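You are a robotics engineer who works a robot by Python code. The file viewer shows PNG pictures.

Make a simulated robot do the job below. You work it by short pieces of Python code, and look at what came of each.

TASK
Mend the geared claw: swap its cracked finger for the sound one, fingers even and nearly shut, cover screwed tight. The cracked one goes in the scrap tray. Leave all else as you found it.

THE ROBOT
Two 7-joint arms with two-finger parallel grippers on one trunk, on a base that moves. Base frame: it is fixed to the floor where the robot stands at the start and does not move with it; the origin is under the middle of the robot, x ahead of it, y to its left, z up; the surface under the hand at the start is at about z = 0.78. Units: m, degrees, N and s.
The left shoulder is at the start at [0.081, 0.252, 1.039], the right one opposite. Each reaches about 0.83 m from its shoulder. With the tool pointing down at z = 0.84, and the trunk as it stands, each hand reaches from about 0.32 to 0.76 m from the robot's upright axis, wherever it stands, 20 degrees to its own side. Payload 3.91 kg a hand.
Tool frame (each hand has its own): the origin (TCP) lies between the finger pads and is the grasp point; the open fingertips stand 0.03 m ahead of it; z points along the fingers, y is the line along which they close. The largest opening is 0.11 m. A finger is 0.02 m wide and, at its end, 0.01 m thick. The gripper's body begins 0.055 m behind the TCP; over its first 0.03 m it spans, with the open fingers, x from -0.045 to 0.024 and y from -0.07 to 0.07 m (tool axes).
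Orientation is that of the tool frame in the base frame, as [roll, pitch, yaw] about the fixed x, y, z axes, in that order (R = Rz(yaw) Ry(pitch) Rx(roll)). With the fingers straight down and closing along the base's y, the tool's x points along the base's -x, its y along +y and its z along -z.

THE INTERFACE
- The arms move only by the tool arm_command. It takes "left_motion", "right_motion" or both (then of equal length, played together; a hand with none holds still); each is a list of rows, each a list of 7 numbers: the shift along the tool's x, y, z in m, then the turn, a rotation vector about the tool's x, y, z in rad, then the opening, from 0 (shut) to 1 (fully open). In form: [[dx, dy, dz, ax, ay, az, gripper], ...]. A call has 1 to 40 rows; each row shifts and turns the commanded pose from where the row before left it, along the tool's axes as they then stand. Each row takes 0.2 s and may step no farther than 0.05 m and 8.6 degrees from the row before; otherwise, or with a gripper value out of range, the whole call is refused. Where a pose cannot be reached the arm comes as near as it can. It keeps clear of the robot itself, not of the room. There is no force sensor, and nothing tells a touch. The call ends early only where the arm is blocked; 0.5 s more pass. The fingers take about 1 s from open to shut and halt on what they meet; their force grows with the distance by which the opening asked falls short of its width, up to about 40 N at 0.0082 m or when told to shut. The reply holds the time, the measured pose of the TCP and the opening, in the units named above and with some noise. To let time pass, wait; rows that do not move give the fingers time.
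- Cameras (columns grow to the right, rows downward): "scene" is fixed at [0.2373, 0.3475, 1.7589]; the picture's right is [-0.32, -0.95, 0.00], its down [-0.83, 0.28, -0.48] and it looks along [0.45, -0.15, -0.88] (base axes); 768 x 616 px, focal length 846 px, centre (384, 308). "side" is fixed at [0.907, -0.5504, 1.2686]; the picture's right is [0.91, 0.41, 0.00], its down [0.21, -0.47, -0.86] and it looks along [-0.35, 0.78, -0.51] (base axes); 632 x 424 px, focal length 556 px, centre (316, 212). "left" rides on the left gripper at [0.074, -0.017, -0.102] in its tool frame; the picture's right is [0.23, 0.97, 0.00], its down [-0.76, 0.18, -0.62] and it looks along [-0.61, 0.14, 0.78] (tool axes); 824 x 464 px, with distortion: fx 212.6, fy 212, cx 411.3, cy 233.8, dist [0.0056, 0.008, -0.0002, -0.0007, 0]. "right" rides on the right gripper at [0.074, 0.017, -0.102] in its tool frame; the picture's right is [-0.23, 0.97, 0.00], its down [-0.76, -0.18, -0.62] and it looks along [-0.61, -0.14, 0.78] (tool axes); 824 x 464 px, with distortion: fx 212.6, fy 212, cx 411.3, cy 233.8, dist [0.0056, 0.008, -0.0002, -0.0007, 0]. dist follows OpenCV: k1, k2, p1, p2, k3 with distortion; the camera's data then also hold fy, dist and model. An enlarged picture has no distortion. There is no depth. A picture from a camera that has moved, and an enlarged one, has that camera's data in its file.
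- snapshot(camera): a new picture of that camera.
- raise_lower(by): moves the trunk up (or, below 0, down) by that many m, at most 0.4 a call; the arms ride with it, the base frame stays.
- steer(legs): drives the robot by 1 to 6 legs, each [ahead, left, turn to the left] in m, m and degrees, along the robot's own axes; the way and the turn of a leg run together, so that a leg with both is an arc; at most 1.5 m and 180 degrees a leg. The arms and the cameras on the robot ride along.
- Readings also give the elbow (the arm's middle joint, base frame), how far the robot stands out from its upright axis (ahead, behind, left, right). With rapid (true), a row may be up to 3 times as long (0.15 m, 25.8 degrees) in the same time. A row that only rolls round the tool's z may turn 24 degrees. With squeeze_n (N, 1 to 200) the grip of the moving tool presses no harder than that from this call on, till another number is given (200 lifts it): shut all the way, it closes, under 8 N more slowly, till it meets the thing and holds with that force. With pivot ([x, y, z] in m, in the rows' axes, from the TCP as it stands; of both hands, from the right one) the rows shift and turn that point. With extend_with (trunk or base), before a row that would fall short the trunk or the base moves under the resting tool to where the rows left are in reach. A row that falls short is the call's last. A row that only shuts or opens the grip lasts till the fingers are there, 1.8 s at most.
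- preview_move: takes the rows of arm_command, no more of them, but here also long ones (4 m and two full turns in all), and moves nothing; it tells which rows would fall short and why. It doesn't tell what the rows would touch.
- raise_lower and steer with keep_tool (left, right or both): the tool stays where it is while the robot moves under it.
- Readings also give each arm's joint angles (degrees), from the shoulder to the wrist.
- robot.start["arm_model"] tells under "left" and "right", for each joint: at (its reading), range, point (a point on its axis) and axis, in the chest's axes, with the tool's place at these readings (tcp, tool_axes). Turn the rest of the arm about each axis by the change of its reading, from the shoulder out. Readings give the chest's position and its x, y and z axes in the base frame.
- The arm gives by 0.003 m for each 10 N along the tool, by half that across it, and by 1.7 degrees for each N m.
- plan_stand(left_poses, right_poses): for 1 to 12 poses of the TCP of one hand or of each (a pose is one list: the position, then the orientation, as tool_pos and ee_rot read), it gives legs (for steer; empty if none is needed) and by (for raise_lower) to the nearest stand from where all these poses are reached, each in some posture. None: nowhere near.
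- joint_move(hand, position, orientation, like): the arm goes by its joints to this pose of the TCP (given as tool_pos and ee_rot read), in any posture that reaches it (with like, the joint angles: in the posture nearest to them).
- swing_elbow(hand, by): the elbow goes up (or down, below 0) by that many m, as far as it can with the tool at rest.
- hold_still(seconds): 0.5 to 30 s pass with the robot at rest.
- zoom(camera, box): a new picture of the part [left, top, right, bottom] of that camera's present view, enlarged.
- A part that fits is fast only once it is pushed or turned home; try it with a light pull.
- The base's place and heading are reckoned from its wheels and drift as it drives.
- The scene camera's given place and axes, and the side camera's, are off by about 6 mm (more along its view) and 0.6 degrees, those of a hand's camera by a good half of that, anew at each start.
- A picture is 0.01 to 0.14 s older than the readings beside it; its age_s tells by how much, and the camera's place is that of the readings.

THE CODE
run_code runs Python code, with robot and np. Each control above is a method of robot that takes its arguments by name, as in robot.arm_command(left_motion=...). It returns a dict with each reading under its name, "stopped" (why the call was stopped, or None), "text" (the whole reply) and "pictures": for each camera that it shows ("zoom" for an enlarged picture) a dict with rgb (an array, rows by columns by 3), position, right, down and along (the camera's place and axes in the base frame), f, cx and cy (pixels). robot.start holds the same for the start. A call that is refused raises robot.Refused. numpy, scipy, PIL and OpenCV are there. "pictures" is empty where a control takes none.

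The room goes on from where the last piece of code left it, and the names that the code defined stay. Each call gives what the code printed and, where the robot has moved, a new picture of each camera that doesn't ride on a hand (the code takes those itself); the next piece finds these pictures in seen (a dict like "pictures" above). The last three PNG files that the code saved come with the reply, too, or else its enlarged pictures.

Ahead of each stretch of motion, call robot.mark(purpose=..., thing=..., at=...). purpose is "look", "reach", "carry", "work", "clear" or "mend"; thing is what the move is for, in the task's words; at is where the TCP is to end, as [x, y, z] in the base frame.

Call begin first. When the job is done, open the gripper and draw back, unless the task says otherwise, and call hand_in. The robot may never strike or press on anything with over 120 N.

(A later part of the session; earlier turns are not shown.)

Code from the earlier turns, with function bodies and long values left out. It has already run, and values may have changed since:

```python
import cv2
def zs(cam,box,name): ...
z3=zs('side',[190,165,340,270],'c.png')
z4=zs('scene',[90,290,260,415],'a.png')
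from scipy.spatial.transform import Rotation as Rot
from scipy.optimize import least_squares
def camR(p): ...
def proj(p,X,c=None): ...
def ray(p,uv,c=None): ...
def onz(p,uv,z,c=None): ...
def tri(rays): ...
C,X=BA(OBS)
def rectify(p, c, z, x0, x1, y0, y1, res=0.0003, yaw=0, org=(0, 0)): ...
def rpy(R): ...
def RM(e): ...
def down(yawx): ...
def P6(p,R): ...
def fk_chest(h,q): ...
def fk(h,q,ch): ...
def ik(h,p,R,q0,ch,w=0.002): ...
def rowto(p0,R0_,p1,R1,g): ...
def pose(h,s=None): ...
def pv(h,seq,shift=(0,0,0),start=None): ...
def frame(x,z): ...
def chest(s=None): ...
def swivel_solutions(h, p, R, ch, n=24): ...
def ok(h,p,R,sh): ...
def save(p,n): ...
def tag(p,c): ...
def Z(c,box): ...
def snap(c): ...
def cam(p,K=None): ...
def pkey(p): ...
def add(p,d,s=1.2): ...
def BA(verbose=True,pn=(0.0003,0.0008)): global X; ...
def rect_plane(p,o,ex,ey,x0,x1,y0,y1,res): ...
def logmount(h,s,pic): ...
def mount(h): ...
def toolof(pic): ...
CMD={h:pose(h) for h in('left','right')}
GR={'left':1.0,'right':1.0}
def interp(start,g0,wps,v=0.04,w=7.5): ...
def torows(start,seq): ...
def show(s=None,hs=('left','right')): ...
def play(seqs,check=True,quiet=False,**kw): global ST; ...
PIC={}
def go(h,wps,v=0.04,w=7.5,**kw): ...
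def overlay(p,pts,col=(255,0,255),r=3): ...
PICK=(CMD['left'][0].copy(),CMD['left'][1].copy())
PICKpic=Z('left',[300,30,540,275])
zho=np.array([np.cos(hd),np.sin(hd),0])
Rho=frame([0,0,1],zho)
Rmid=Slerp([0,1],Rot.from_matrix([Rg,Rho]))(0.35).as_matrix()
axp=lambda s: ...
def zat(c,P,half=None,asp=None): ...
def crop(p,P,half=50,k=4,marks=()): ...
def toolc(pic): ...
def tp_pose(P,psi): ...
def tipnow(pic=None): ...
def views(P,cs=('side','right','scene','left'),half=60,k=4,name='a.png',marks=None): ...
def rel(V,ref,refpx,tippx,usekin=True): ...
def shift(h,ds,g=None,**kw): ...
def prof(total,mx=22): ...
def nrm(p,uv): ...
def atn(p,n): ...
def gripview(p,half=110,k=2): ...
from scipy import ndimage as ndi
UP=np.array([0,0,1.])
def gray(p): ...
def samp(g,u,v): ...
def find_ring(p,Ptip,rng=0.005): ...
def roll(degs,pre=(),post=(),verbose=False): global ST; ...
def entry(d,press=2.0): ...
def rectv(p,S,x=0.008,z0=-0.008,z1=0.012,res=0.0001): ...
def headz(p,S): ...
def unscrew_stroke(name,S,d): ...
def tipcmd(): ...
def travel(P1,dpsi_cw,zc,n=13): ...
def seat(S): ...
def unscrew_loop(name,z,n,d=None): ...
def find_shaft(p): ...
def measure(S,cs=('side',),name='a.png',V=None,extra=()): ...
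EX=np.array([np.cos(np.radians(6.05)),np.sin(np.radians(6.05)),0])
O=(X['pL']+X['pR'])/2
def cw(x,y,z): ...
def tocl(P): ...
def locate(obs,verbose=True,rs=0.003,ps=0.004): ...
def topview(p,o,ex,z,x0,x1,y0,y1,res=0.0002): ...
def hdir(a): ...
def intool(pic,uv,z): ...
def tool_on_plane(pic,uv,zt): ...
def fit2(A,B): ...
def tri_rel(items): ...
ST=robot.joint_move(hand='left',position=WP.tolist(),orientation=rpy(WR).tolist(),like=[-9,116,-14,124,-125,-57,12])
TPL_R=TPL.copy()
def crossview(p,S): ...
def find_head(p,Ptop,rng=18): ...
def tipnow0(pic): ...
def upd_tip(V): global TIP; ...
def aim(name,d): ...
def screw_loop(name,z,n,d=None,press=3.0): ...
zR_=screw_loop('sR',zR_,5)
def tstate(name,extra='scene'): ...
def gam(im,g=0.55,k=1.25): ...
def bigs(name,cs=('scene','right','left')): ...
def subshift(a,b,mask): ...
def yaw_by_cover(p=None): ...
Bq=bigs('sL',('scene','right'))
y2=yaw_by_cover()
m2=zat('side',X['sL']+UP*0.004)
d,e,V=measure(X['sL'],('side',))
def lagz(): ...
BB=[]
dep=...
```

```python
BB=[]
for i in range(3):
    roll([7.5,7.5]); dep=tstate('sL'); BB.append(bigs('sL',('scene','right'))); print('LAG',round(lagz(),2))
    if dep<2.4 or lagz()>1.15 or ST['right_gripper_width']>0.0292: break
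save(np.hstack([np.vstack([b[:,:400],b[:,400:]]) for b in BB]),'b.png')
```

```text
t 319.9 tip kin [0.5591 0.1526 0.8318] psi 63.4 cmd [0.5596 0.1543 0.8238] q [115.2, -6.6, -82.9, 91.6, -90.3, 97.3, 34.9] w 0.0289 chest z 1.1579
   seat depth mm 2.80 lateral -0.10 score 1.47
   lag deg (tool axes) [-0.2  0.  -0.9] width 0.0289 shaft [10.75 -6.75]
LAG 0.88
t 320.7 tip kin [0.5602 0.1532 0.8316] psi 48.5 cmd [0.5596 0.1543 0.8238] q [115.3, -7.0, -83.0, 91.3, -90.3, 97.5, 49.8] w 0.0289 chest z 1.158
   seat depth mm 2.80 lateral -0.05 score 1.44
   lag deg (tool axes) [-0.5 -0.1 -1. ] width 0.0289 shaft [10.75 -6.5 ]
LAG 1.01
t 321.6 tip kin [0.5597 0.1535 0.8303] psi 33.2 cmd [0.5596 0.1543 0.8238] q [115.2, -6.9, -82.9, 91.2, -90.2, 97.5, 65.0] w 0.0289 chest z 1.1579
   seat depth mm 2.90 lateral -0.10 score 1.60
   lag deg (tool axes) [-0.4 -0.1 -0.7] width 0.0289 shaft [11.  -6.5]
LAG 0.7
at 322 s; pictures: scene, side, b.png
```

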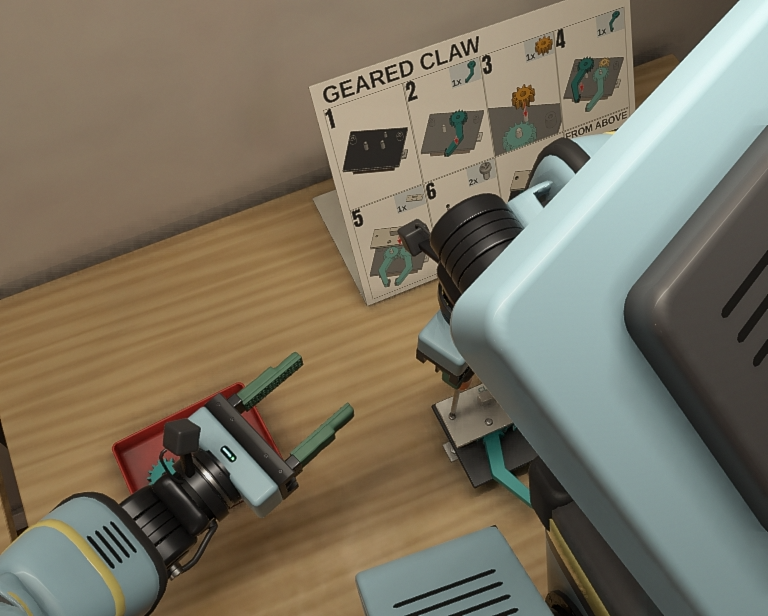

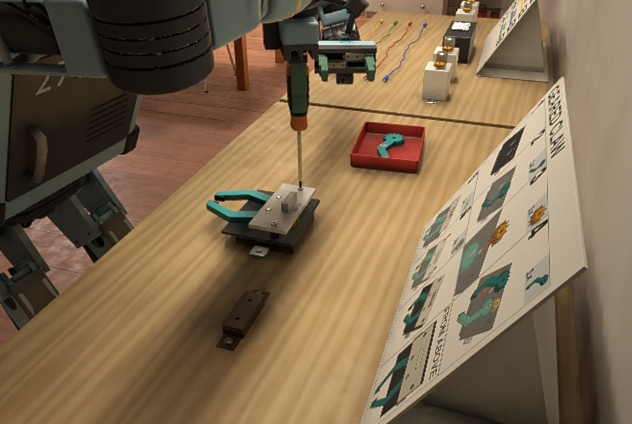

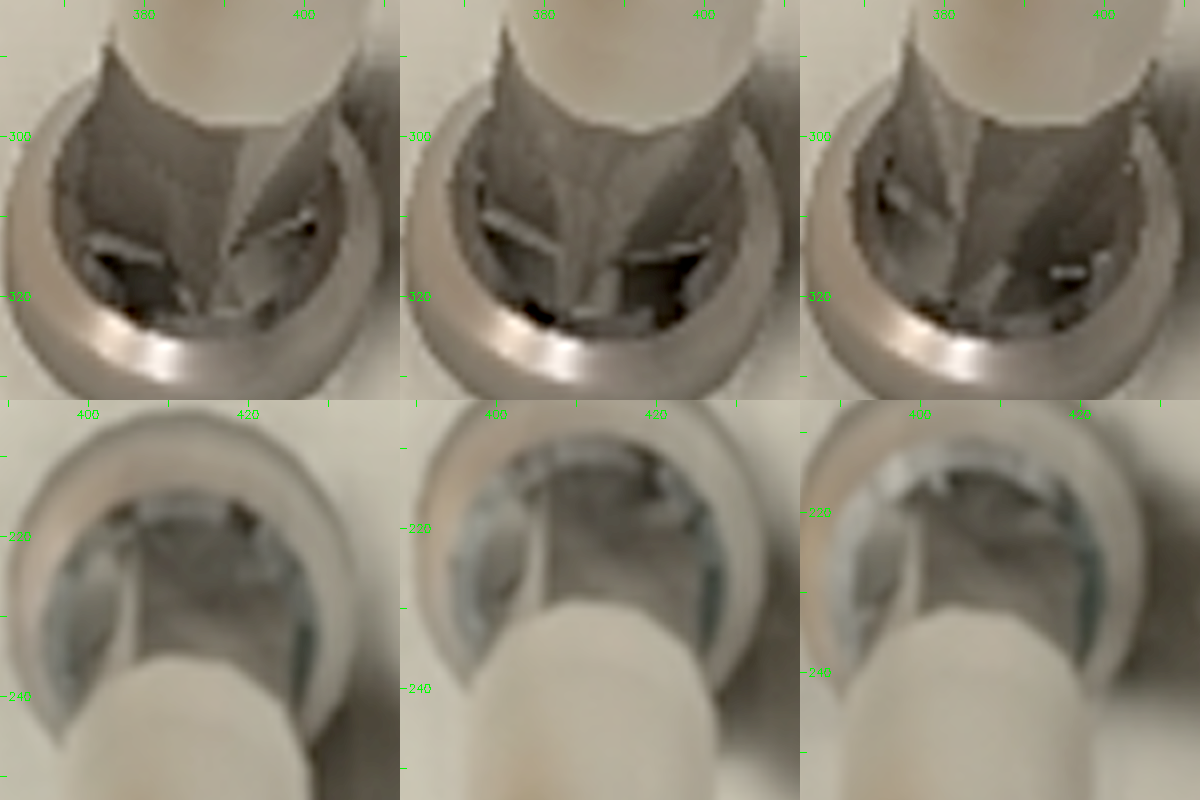

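```python
y1=yaw_by_cover()
roll([],pre=[-5,-4,-4]); y2=yaw_by_cover()
print(headz(zat('side',X['sL']+UP*0.004),X['sL']))
P1=np.array([0.5717,0.0424,0.8338+0.0025]); TPL=TPL_R
robot.mark(purpose='reach',thing='right cover screw',at=(P1+[0,0,0.169]).tolist())
travel(P1,-(259.5-32.5),0.858,n=10)
d,e,V=measure(X['sR']+UP*zR_,('side',)); print(headz(V['side'],X['sR']))
```

```text
pic psi 33.19 cmd 32.50 true-cmd by edges [(np.float64(1.47), 41), (np.float64(1.13), 60), (np.float64(1.08), 57), (np.float64(1.11), 46)]
t 322.7 tip kin [0.5579 0.1543 0.8397] psi 32.3 cmd [0.5596 0.1543 0.8368] q [115.9, -7.0, -82.1, 91.1, -89.5, 98.0, 66.0] w 0.0289 chest z 1.1593
   pic psi 32.30 cmd 32.50 true-cmd by edges [(np.float64(0.5), 35), (np.float64(0.21), 58), (np.float64(0.11), 56), (np.float64(0.12), 47)]
(-0.0002000000000000001, 0.0, 0.9381925463676453)
right [0.5721 0.0435 1.0083] [-179.9, -0.3, -100.7] w 0.0289 q [113.9, 12.1, -80.7, 108.6, -88.3, 99.3, -162.7] err [-0.  -0.5  3. ] [-0.31 -0.04 -0.2 ]
t 325.7 stopped None chest [0.2268, 0.0319, 1.161]
tip-screw mm [-0.93 -0.96  4.02] res px [-0.3  0.1  0.1 -0.5] shaft px [11.   -6.25] scores [1.44] 0.371 kin [-1.2 -1.   5.3]
(0.00039999999999999975, 0.0, 0.9823456406593323)
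at 326 s; pictures: scene, side, a.png
```

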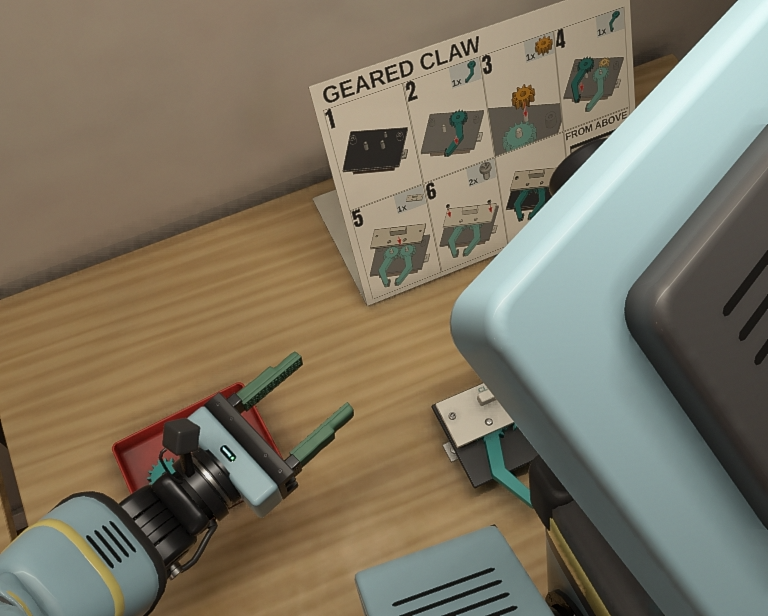

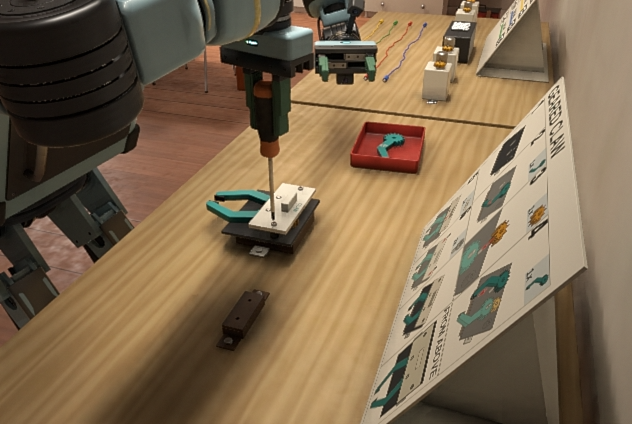

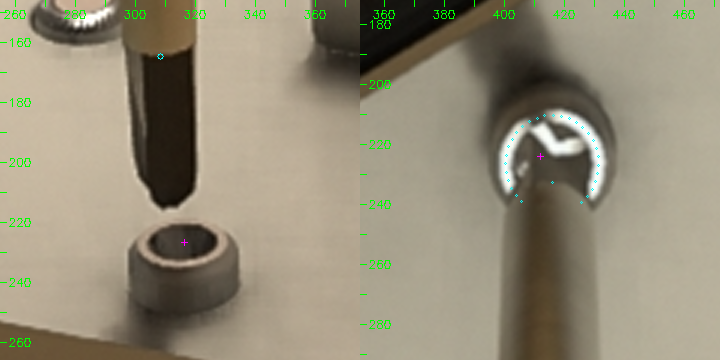

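```python
upd_tip(V)
robot.mark(purpose='work',thing='right cover screw',at=(X['sR']+[0,0,0.166]).tolist())
roll([],pre=entry(aim('sR',d),4.5)); dep,lat,p=seat(X['sR']+UP*zR_)
assert dep>2.0
roll([11,22,22,22,22,22,22,22]+[17]*5+[13,7]); dep,lat,p1=seat(X['sR']); print('LAG',round(lagz(),2))
assert dep>2.2
roll(prof(-90,23),pre=[-5,-5.5,0])
print(headz(zat('side',X['sR']+UP*0.004),X['sR']))
d,e,V=measure(X['sR'],('side',))
```

```text
t 326.7 tip kin [0.5714 0.0424 0.8317] psi -100.9 cmd [0.5721 0.0431 0.8246] q [113.1, 12.0, -81.2, 108.0, -89.1, 98.7, -163.1] w 0.0289 chest z 1.1601
   seat depth mm 2.90 lateral -0.05 score 1.44
t 330.2 tip kin [0.5712 0.042  0.8323] psi -10.2 cmd [0.5721 0.0431 0.8246] q [116.7, 12.4, -83.9, 109.0, -87.0, 96.0, 107.1] w 0.0289 chest z 1.1577
   seat depth mm 2.90 lateral -0.15 score 1.44
LAG 0.36
t 332.2 tip kin [0.5717 0.0394 0.8387] psi 79.6 cmd [0.5721 0.0431 0.8351] q [116.2, 12.8, -82.0, 109.6, -87.0, 97.5, 17.6] w 0.0289 chest z 1.1556
(-0.0001000000000000007, 0.0, 0.9852235317230225)
tip-screw mm [-0.61 -0.98  3.79] res px [-0.3 -0.1 -0.2  0.4] shaft px [10.25 -6.75] scores [1.44] 0.119 kin [ 0.3 -1.5  5.3]
at 332 s; pictures: scene, side, a.png
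```

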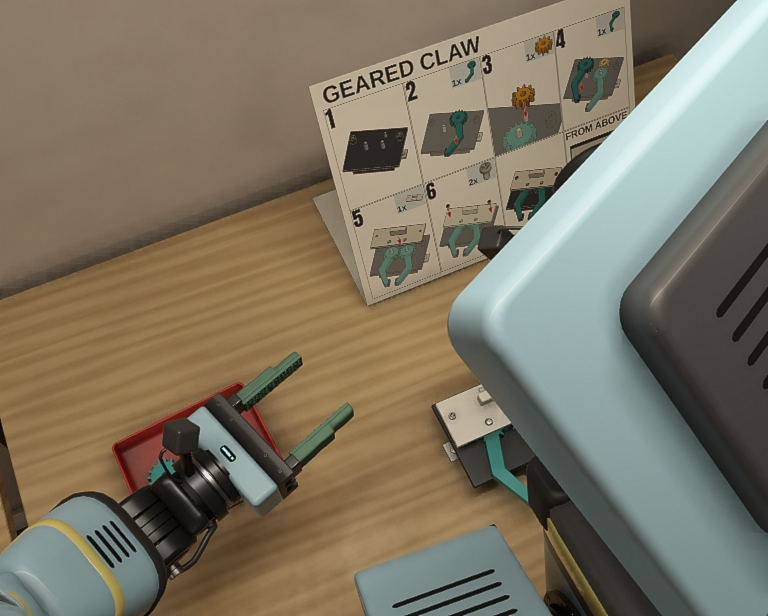

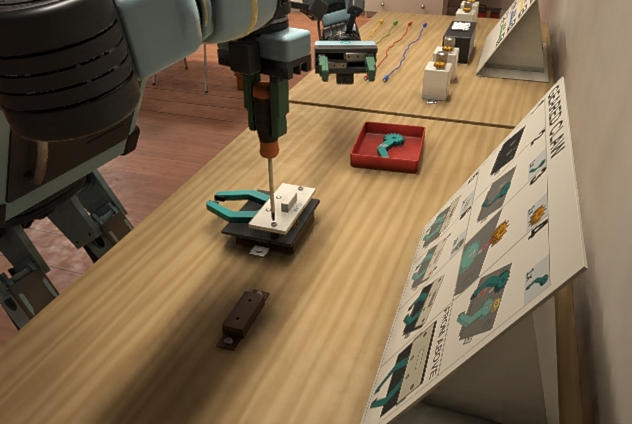

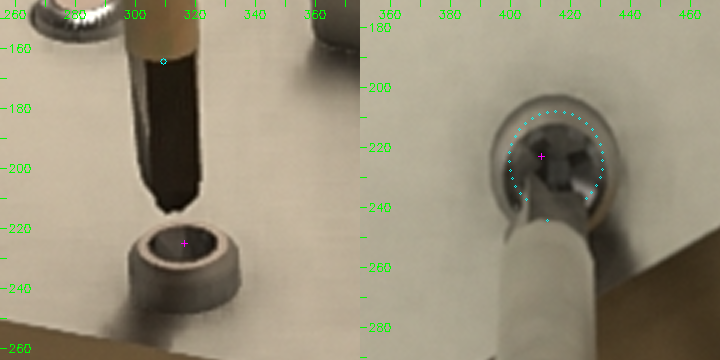

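```python
roll([],pre=entry(np.array([-0.0005,-0.0004,0.0035]),5.5)); dep,lat,p=seat(X['sR'])
assert dep>2.0
roll(prof(95,13)); dep,lat,p1=seat(X['sR']); print('LAG',round(lagz(),2))
if dep>2.4 and lagz()<1.1:
    roll(prof(42,9)); dep,lat,p2=seat(X['sR']); print('LAG',round(lagz(),2))
y1=yaw_by_cover()
roll([],pre=[-5,-4,-5]); y2=yaw_by_cover()
m2=zat('side',X['sR']+UP*0.004); print(headz(m2,X['sR']))
save(np.hstack([crop(s_,X['sR']+UP*0.006,45,3,[X['sR']]) for s_ in(p,p1,p2,m2)]),'b.png'); save(y2,'a.png')
```

```text
t 333.3 tip kin [0.5717 0.0401 0.83  ] psi 79.5 cmd [0.5726 0.0435 0.8229] q [115.6, 12.4, -82.6, 109.0, -87.7, 97.3, 17.4] w 0.0289 chest z 1.1582
   seat depth mm 2.80 lateral -0.15 score 1.44
t 335.6 tip kin [0.5709 0.0411 0.8311] psi -14.9 cmd [0.5726 0.0435 0.8229] q [116.1, 12.3, -83.5, 108.6, -87.1, 96.5, 111.5] w 0.0289 chest z 1.1585
   seat depth mm 2.90 lateral -0.10 score 1.44
LAG 0.63
t 337.1 tip kin [0.5703 0.0424 0.8305] psi -56.6 cmd [0.5726 0.0435 0.8229] q [116.2, 12.1, -83.6, 108.1, -86.9, 96.3, 153.0] w 0.0289 chest z 1.1585
   seat depth mm 3.00 lateral -0.05 score 1.59
LAG 0.83
   pic psi -56.65 cmd -57.50 true-cmd by edges [(np.float64(1.44), 24), (np.float64(1.3), 40), None, (np.float64(1.31), 39)]
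t 338.0 tip kin [0.5722 0.0428 0.8324] psi -57.1 cmd [0.5726 0.0435 0.8369] q [116.2, 12.3, -83.4, 108.4, -86.8, 96.3, 153.5] w 0.0289 chest z 1.1574
   pic psi -57.11 cmd -57.50 true-cmd by edges [(np.float64(0.93), 24), (np.float64(0.87), 39), None, (np.float64(0.82), 36)]
(-0.0006000000000000011, 0.0, 0.6758674383163452)
at 338 s; pictures: scene, side, b.png, a.png
```

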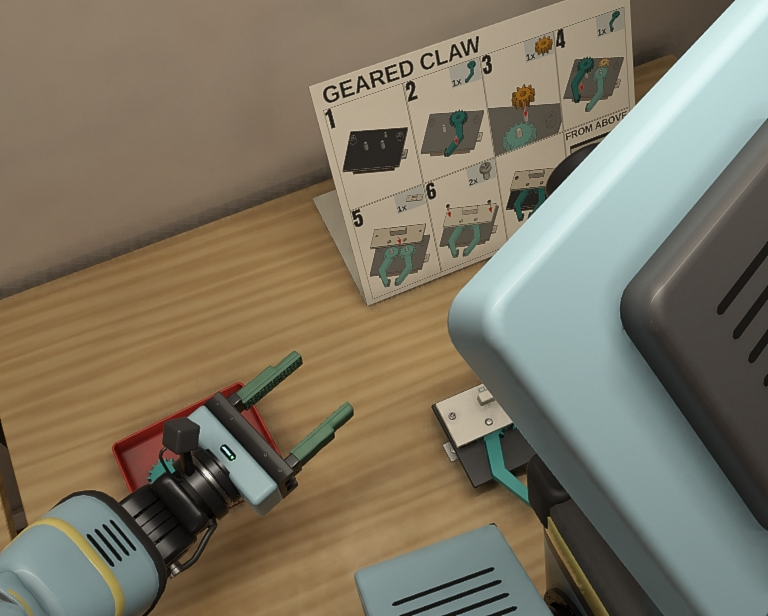

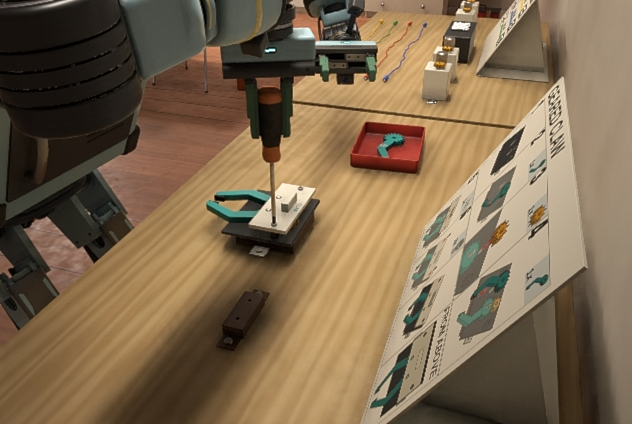

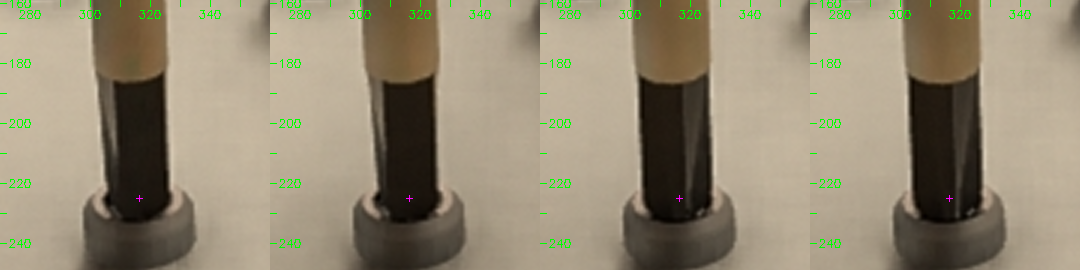

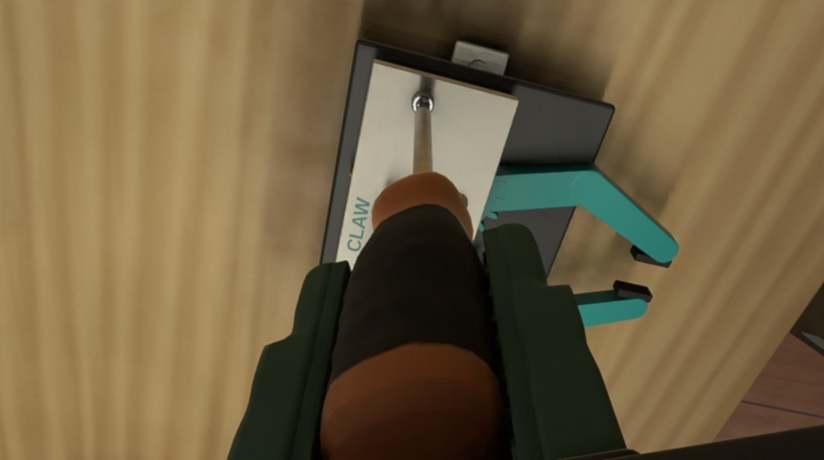

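```python
robot.mark(purpose='clear',thing='right cover screw',at=(X['sR']+[0,0,0.18]).tolist())
roll([-1.5,-1.5],pre=[3,3],post=[0,-3,-4,-4])
m2=zat('side',X['sR']+UP*0.004); print(headz(m2,X['sR']),lagz())
save(np.hstack([crop(m2,X['sR']+UP*0.006,45,4,[X['sR']]),crop(zat('right',X['sR']),X['sR'],45,4)]),'b.png')
```

```text
t 339.9 tip kin [0.5729 0.0424 0.8437] psi -54.5 cmd [0.5726 0.0435 0.8419] q [117.2, 12.2, -82.5, 108.3, -86.1, 97.1, 151.1] w 0.0289 chest z 1.1572
(-0.0002000000000000001, 0.0, 0.9717980623245239) -0.012565591777730593
at 340 s; pictures: scene, side, b.png
```

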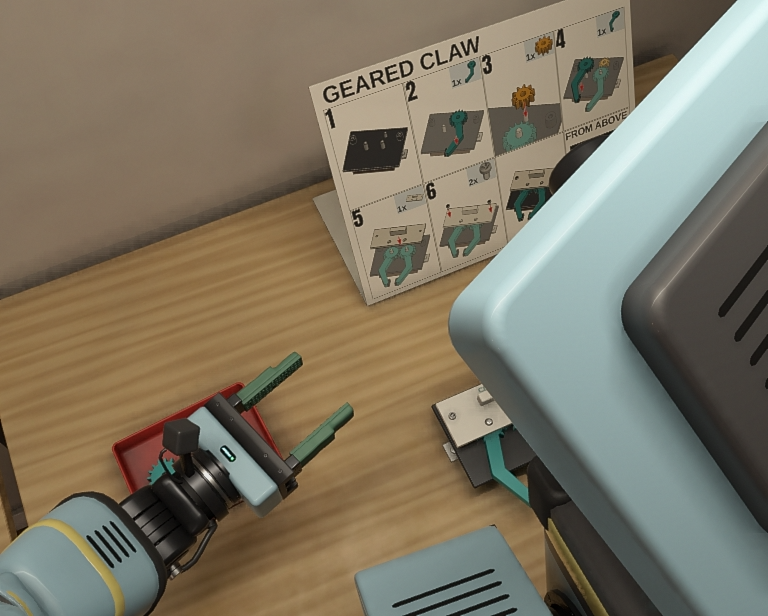

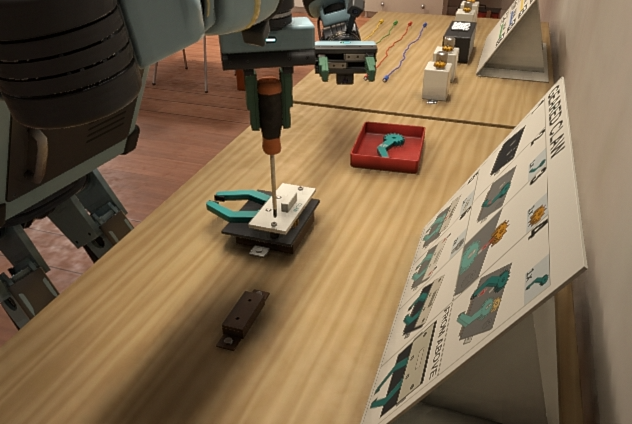

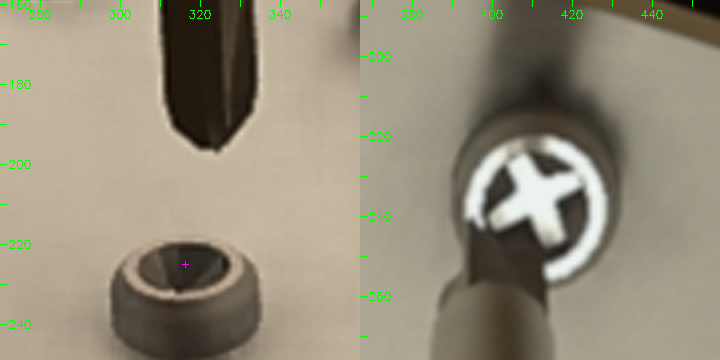

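```python
CMD['right']=toolof(PIC['right']); PIC['left']=snap('left'); CMD['left']=toolof(PIC['left'])
pR_=np.array([0.658,0.1312,1.018]); RR_=down(35); p,R=CMD['right']
pL_=pR_-UP*0.049-zho*0.0215
sr=interp(CMD['right'],0,[(p+[0.006,0.0,0.016],down(-48),0,0.012),(np.array([0.635,0.075,1.028]),down(-5),0),(pR_,RR_,0)])
sl=interp(CMD['left'],GR['left'],[(pL_-zho*0.06,Rho,0.55,0.012)])
print(len(sr),len(sl))
robot.mark(purpose='carry',thing='screwdriver',at=pR_.tolist())
play({'right':sr,'left':sl})
pr,Rr=toolof(PIC['right']); pl,Rl=toolof(PIC['left'])
h1=Z('left',[300,60,540,275]); h2=Z('right',[300,90,540,290])
axs=[pr+Rr@np.array([0.001*(1-s/0.1686),0,0.1686-s]) for s in(0,0.102,0.1195,0.14,0.205)]
save(overlay(h1,axs+[pl+Rl@np.array([0,0,z]) for z in(0.0215,0.05,0.0815)]),'a.png'); save(h2,'b.png'); print(Rl.T@(axs[2]-pl))
```

```text
14 12
right [0.6581 0.1334 1.0188] [-179.9, -0.3, 35.1] w 0.0289 q [119.6, -4.9, -81.1, 74.9, -89.4, 98.9, 45.2] err [0.1 2.2 0.8] [ 0.25 -0.19  0.1 ]
left [0.6115 0.1989 0.9706] [-128.9, -89.7, -106.1] w 0.0606 q [-42.6, 119.0, 26.4, 132.3, -86.4, -43.2, -22.9] err [0.2 0.9 1.6] [ 0.29 -0.08  0.  ]
t 343.2 stopped None chest [0.2293, 0.0319, 1.1473]
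[-0.0004  0.0002  0.0809]
at 343 s; pictures: scene, side, a.png, b.png
```

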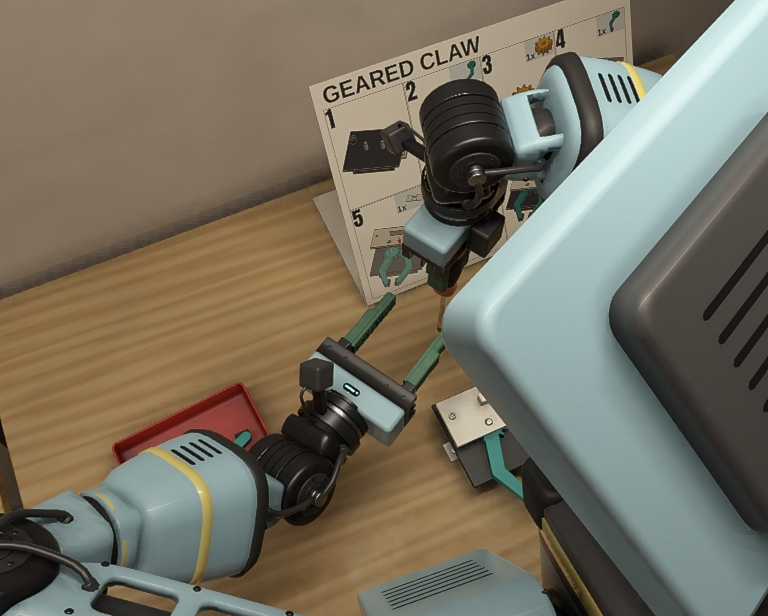

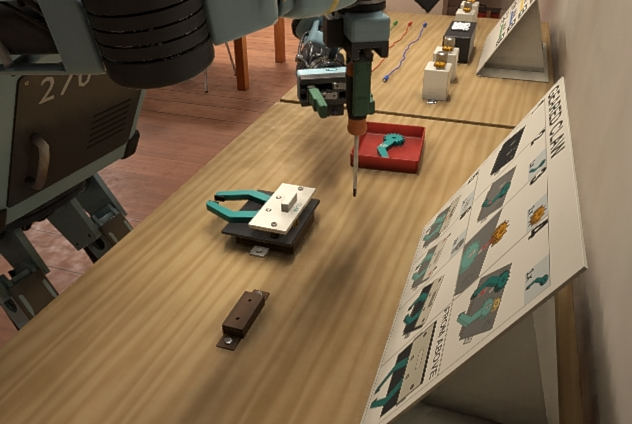

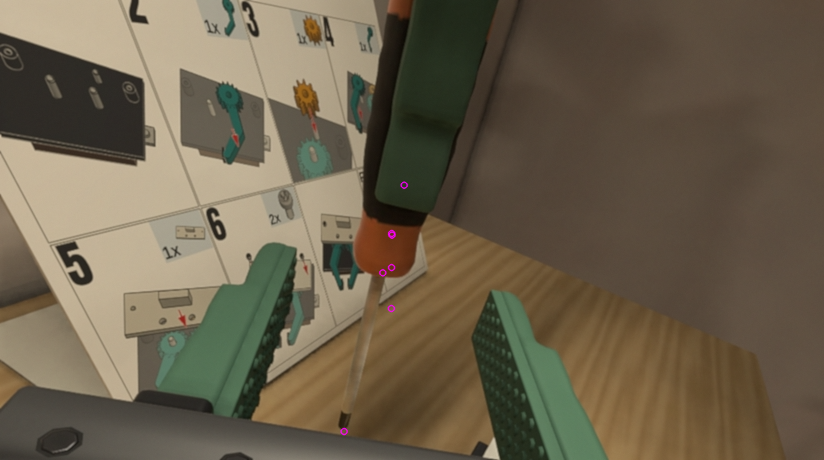

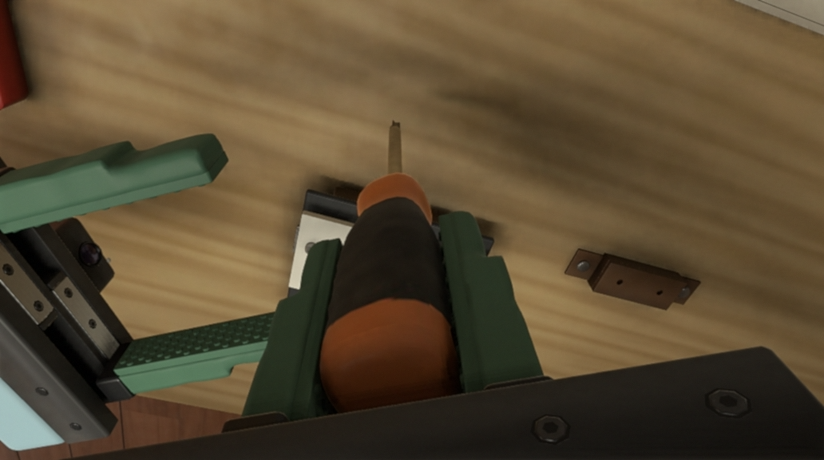

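```python
p,R=CMD['left']; p2=p+R@np.array([-0.0005,-0.0008,0.0594])
robot.mark(purpose='reach',thing='screwdriver',at=p2.tolist())
play({'left':interp(CMD['left'],0.55,[(p2,R,0.42,0.018)])+[(p2,R,0.0)]*2})
h1=Z('left',[300,30,540,275]); save(h1,'a.png'); save(Z('right',[300,90,540,290]),'b.png')
```

```text
left [0.6464 0.1506 0.968 ] [-131.6, -89.7, -103.3] w 0.0261 q [-48.4, 130.6, 34.6, 127.4, -74.5, -46.5, -27.6] err [ 0.4  0.8 -0.5] [ 0.29 -0.07  0.1 ]
t 345.4 stopped None chest [0.2293, 0.0317, 1.1473]
at 345 s; pictures: scene, side, a.png, b.png
```

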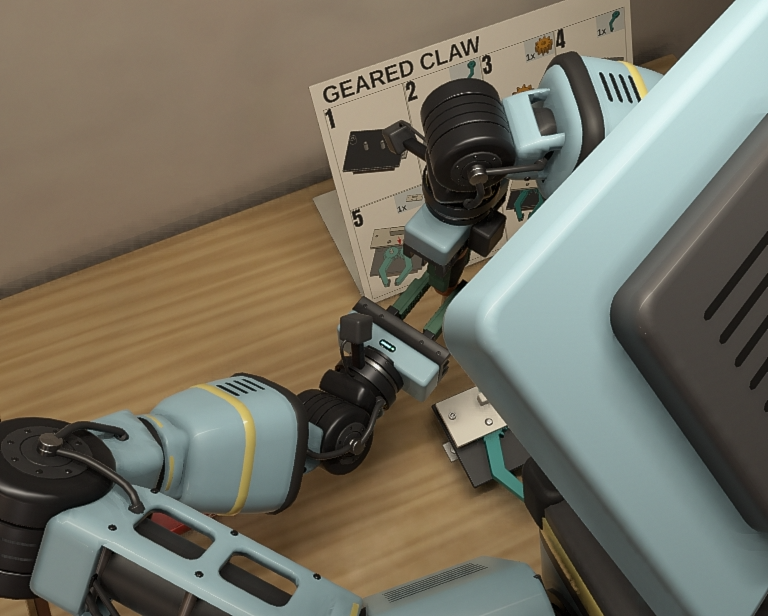

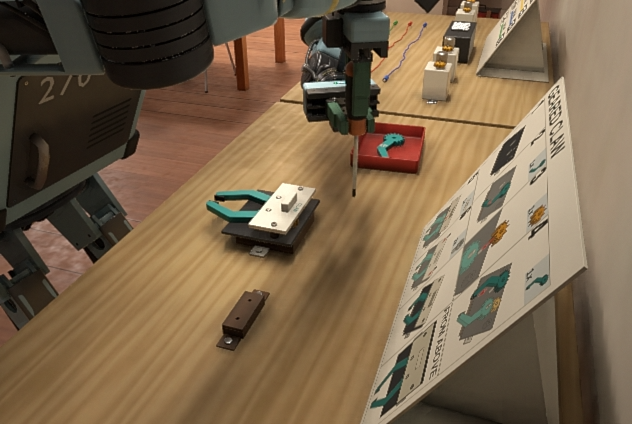

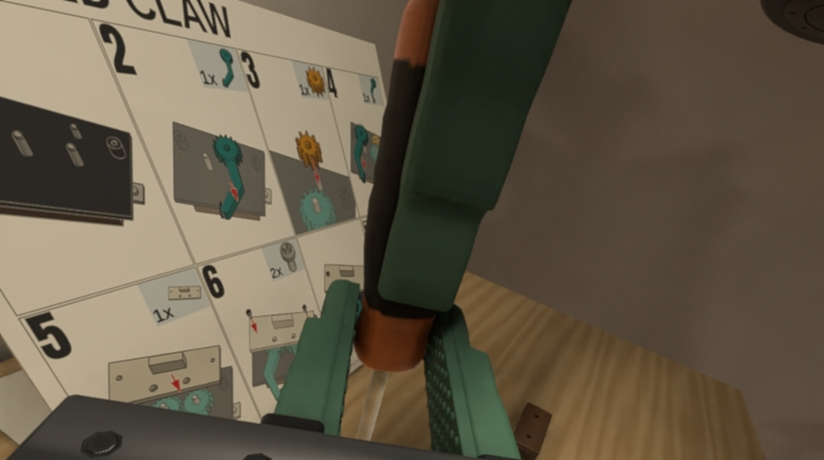

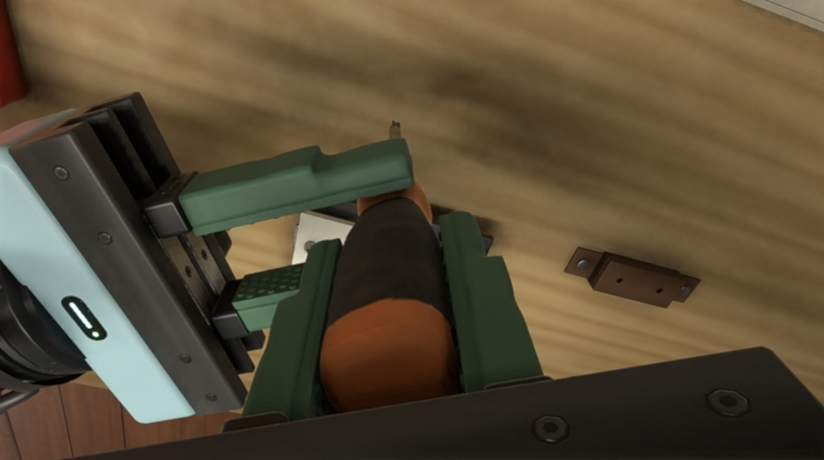

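```python
p,R=CMD['right']; pe=np.array([0.62,-0.10,1.10])
robot.mark(purpose='clear',thing='screwdriver',at=pe.tolist())
play({'right':[(p,R,0.5)]+interp(CMD['right'],0.5,[(p+UP*0.085,R,0.55,0.028)])},quiet=True)
h1=Z('left',[300,30,540,275])
CMD['left']=toolof(PIC['left']) if False else CMD['left']
pP=np.array([0.7645,0.4553,0.8150]); RP=PICK[1]
sl=interp(CMD['left'],0,[(np.array([0.735,0.38,0.95]),Rmid,0),(pP+UP*0.05,RP,0,0.035),(pP+UP*0.015,RP,0,0.015)])
sr=interp(CMD['right'],0.55,[(pe,R,1.0,0.025)])
robot.mark(purpose='carry',thing='screwdriver',at=pP.tolist())
play({'left':sl,'right':sr})
h3=Z('left',[300,30,540,275]); save(np.vstack([PICKpic['rgb'],h3['rgb']]),'a.png'); save(Z('side',[420,100,520,190]),'b.png')
```

```text
left [0.763  0.4537 0.8308] [-180.0, -4.7, 111.0] w 0.0261 q [-49.2, 137.9, 41.7, 71.4, 111.2, -60.8, -49.5] err [-1.5 -1.6  0.8] [ 0.26  0.1  -0.14]
right [ 0.619  -0.0981  1.1016] [180.0, -0.2, 35.1] w 0.1078 q [134.0, 34.7, -82.5, 109.2, -71.0, 101.2, 42.4] err [-1.   1.9  1.6] [ 0.11 -0.16  0.1 ]
t 353.0 stopped None chest [0.2312, 0.0307, 1.142]
at 353 s; pictures: scene, side, a.png, b.png
```

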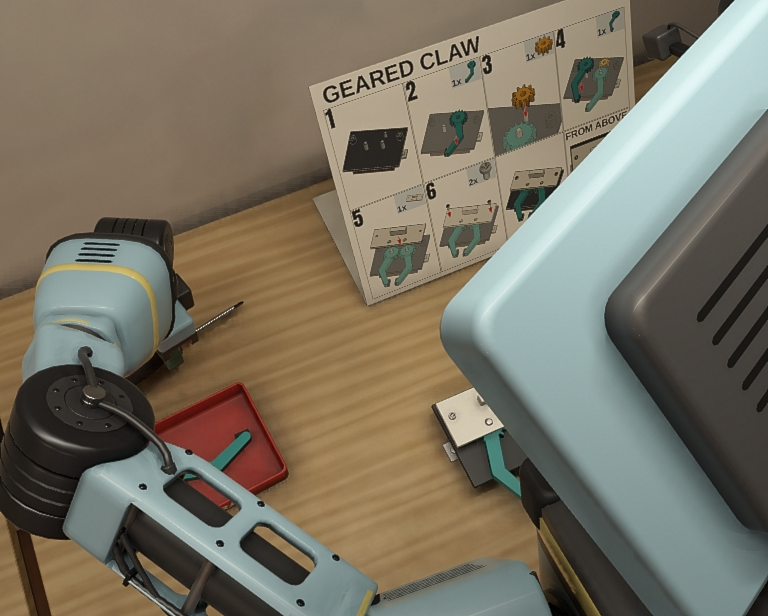

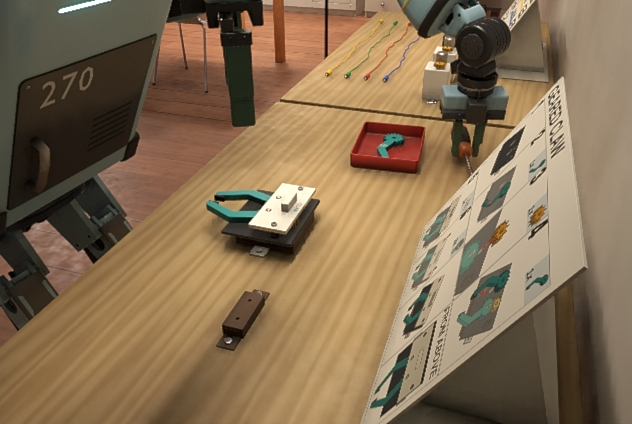

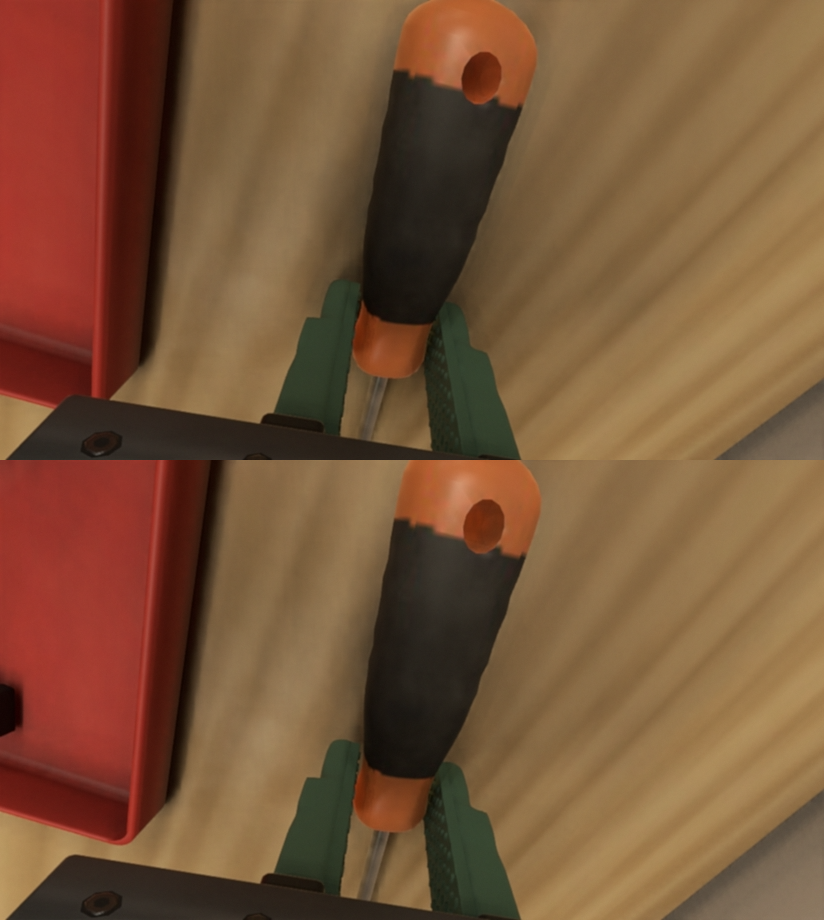

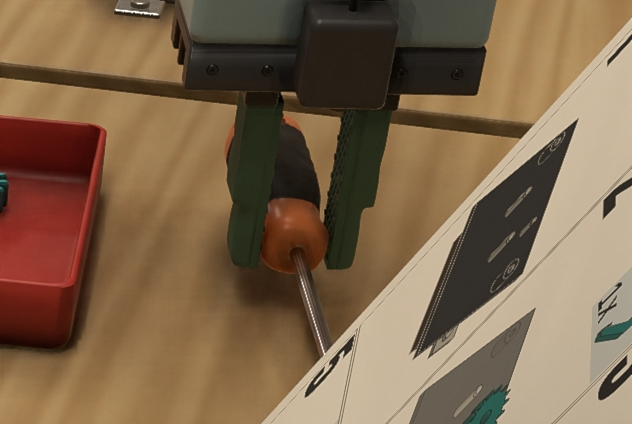

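```python
shift('left',[(0.5,0.5,-5),(1,1,-11),(1,1,-15.5),(1,1,-18),(1,1,-19.3)],quiet=True)
a1=Z('side',[420,100,520,190])
p,R=CMD['left']; pe=np.array([0.63,0.43,1.02])
robot.mark(purpose='clear',thing='screwdriver',at=pe.tolist())
play({'left':[(p,R,0.45)]+interp(CMD['left'],0.45,[(p-R[:,2]*0.045,R,0.48,0.02),(pe,down(135),1.0)])})
f1=Z('scene',[90,290,260,415]); save(np.hstack([z4['rgb'],f1['rgb']]),'a.png')
PIC['right']=snap('right'); f2=zat('right',cw(-0.03,0,0.825),half=100); save(f2,'b.png')
f3=Z('side',[190,165,340,270]); save(np.vstack([z3['rgb'],f3['rgb']]),'c.png')
```

```text
left [0.6304 0.4293 1.0192] [179.6, 0.3, 135.0] w 0.1098 q [-7.8, 116.2, 34.9, 110.5, 108.8, -79.9, -11.0] err [ 0.4 -0.7 -0.8] [ 0.07 -0.49  0.  ]
t 356.8 stopped None chest [0.231, 0.0306, 1.1419]
at 357 s; pictures: scene, side, a.png, b.png, c.png
```

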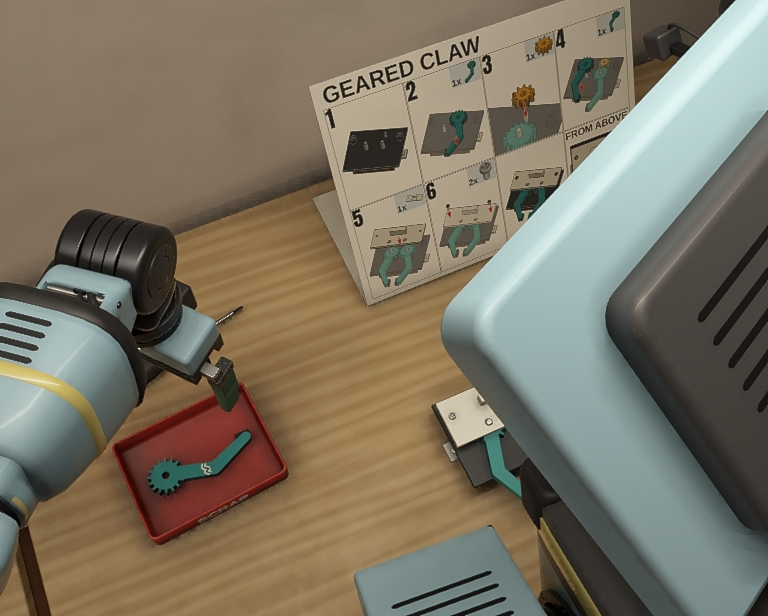

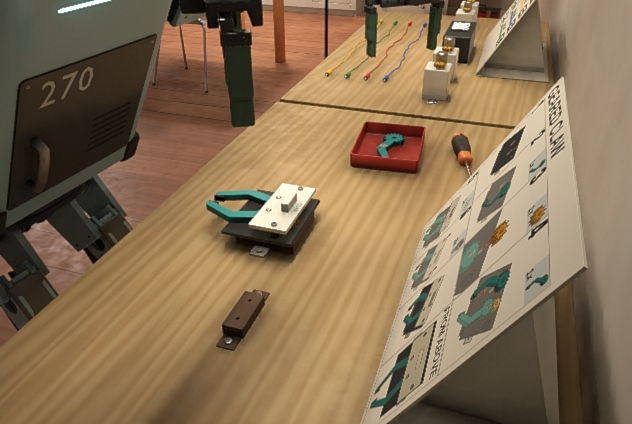

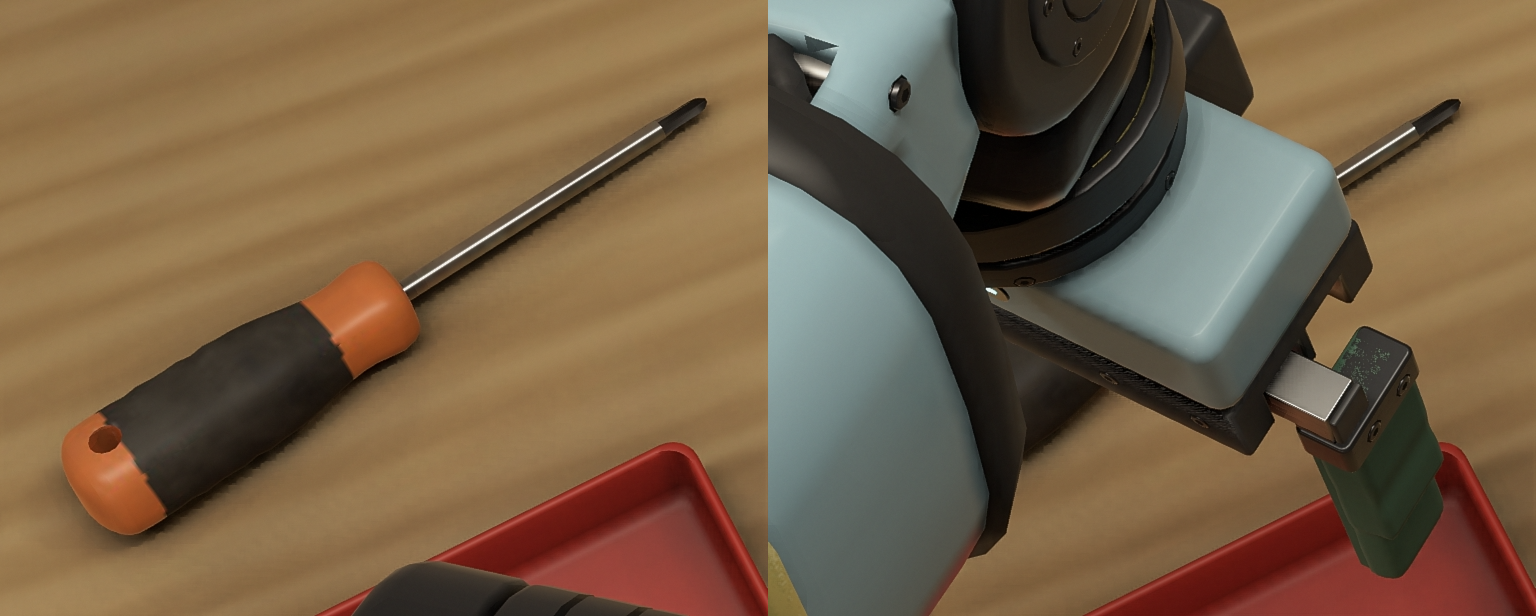

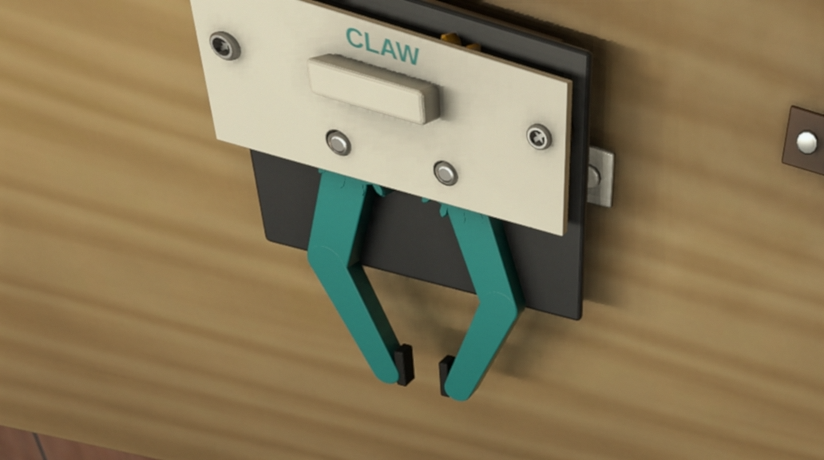

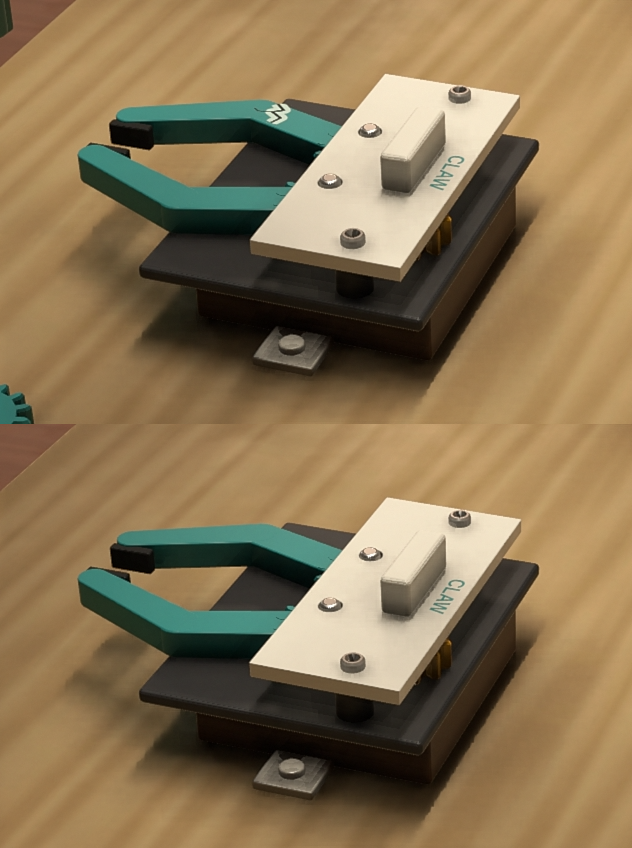

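```python
locate([(f2,[(X['pL'],(338,143.5)),(X['pR'],(445,174)),(X['sL'],(222,46)),(X['sR'],(538,137.5))])])
im=topview(f2,O,EX,0.8208,-0.125,0.055,-0.085,0.085,0.00025); cv2.line(im,(340,0),(340,720),(255,0,0),1)
save(im,'a.png')
t=im.astype(int); m=(t[...,1]>t[...,0]+35)&(t[...,1]>80)
for row in(450,540,620):
    c=np.where(m[row])[0]; l=c[c<340]; r_=c[c>340]; print(row,'left mid mm',(340-l.mean())*0.25,'right mid mm',(r_.mean()-340)*0.25)
```

```text
pose fix mm [ 0.47 -0.08 -1.19] deg [-0.   -0.02  0.03] res [ 0.4  0.1  0.3 -0.3 -0.3  0.1 -0.3  0.1]
450 left mid mm 36.25 right mid mm 34.875
540 left mid mm 26.625 right mid mm 25.25
620 left mid mm 18.125 right mid mm 16.625
at 357 s; pictures: a.png
```

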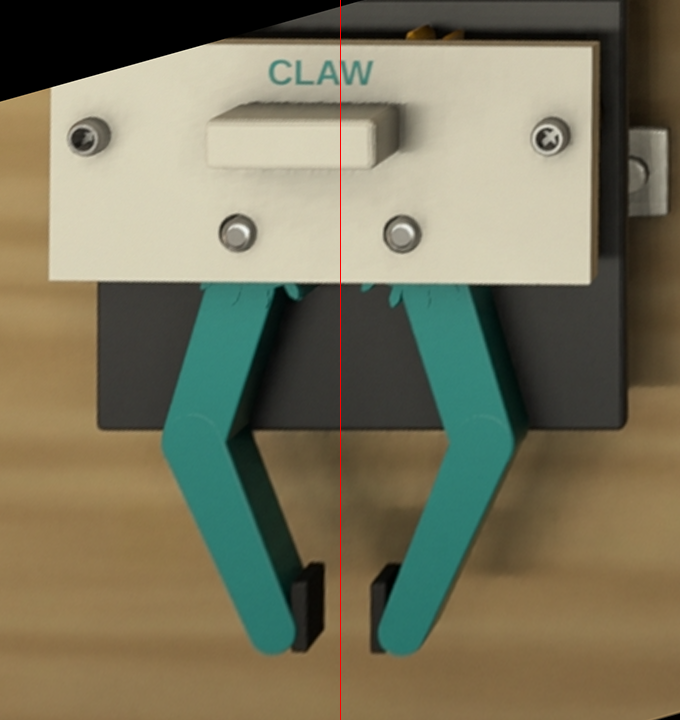

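Request:
hand_in()

```text
Handed in.
```

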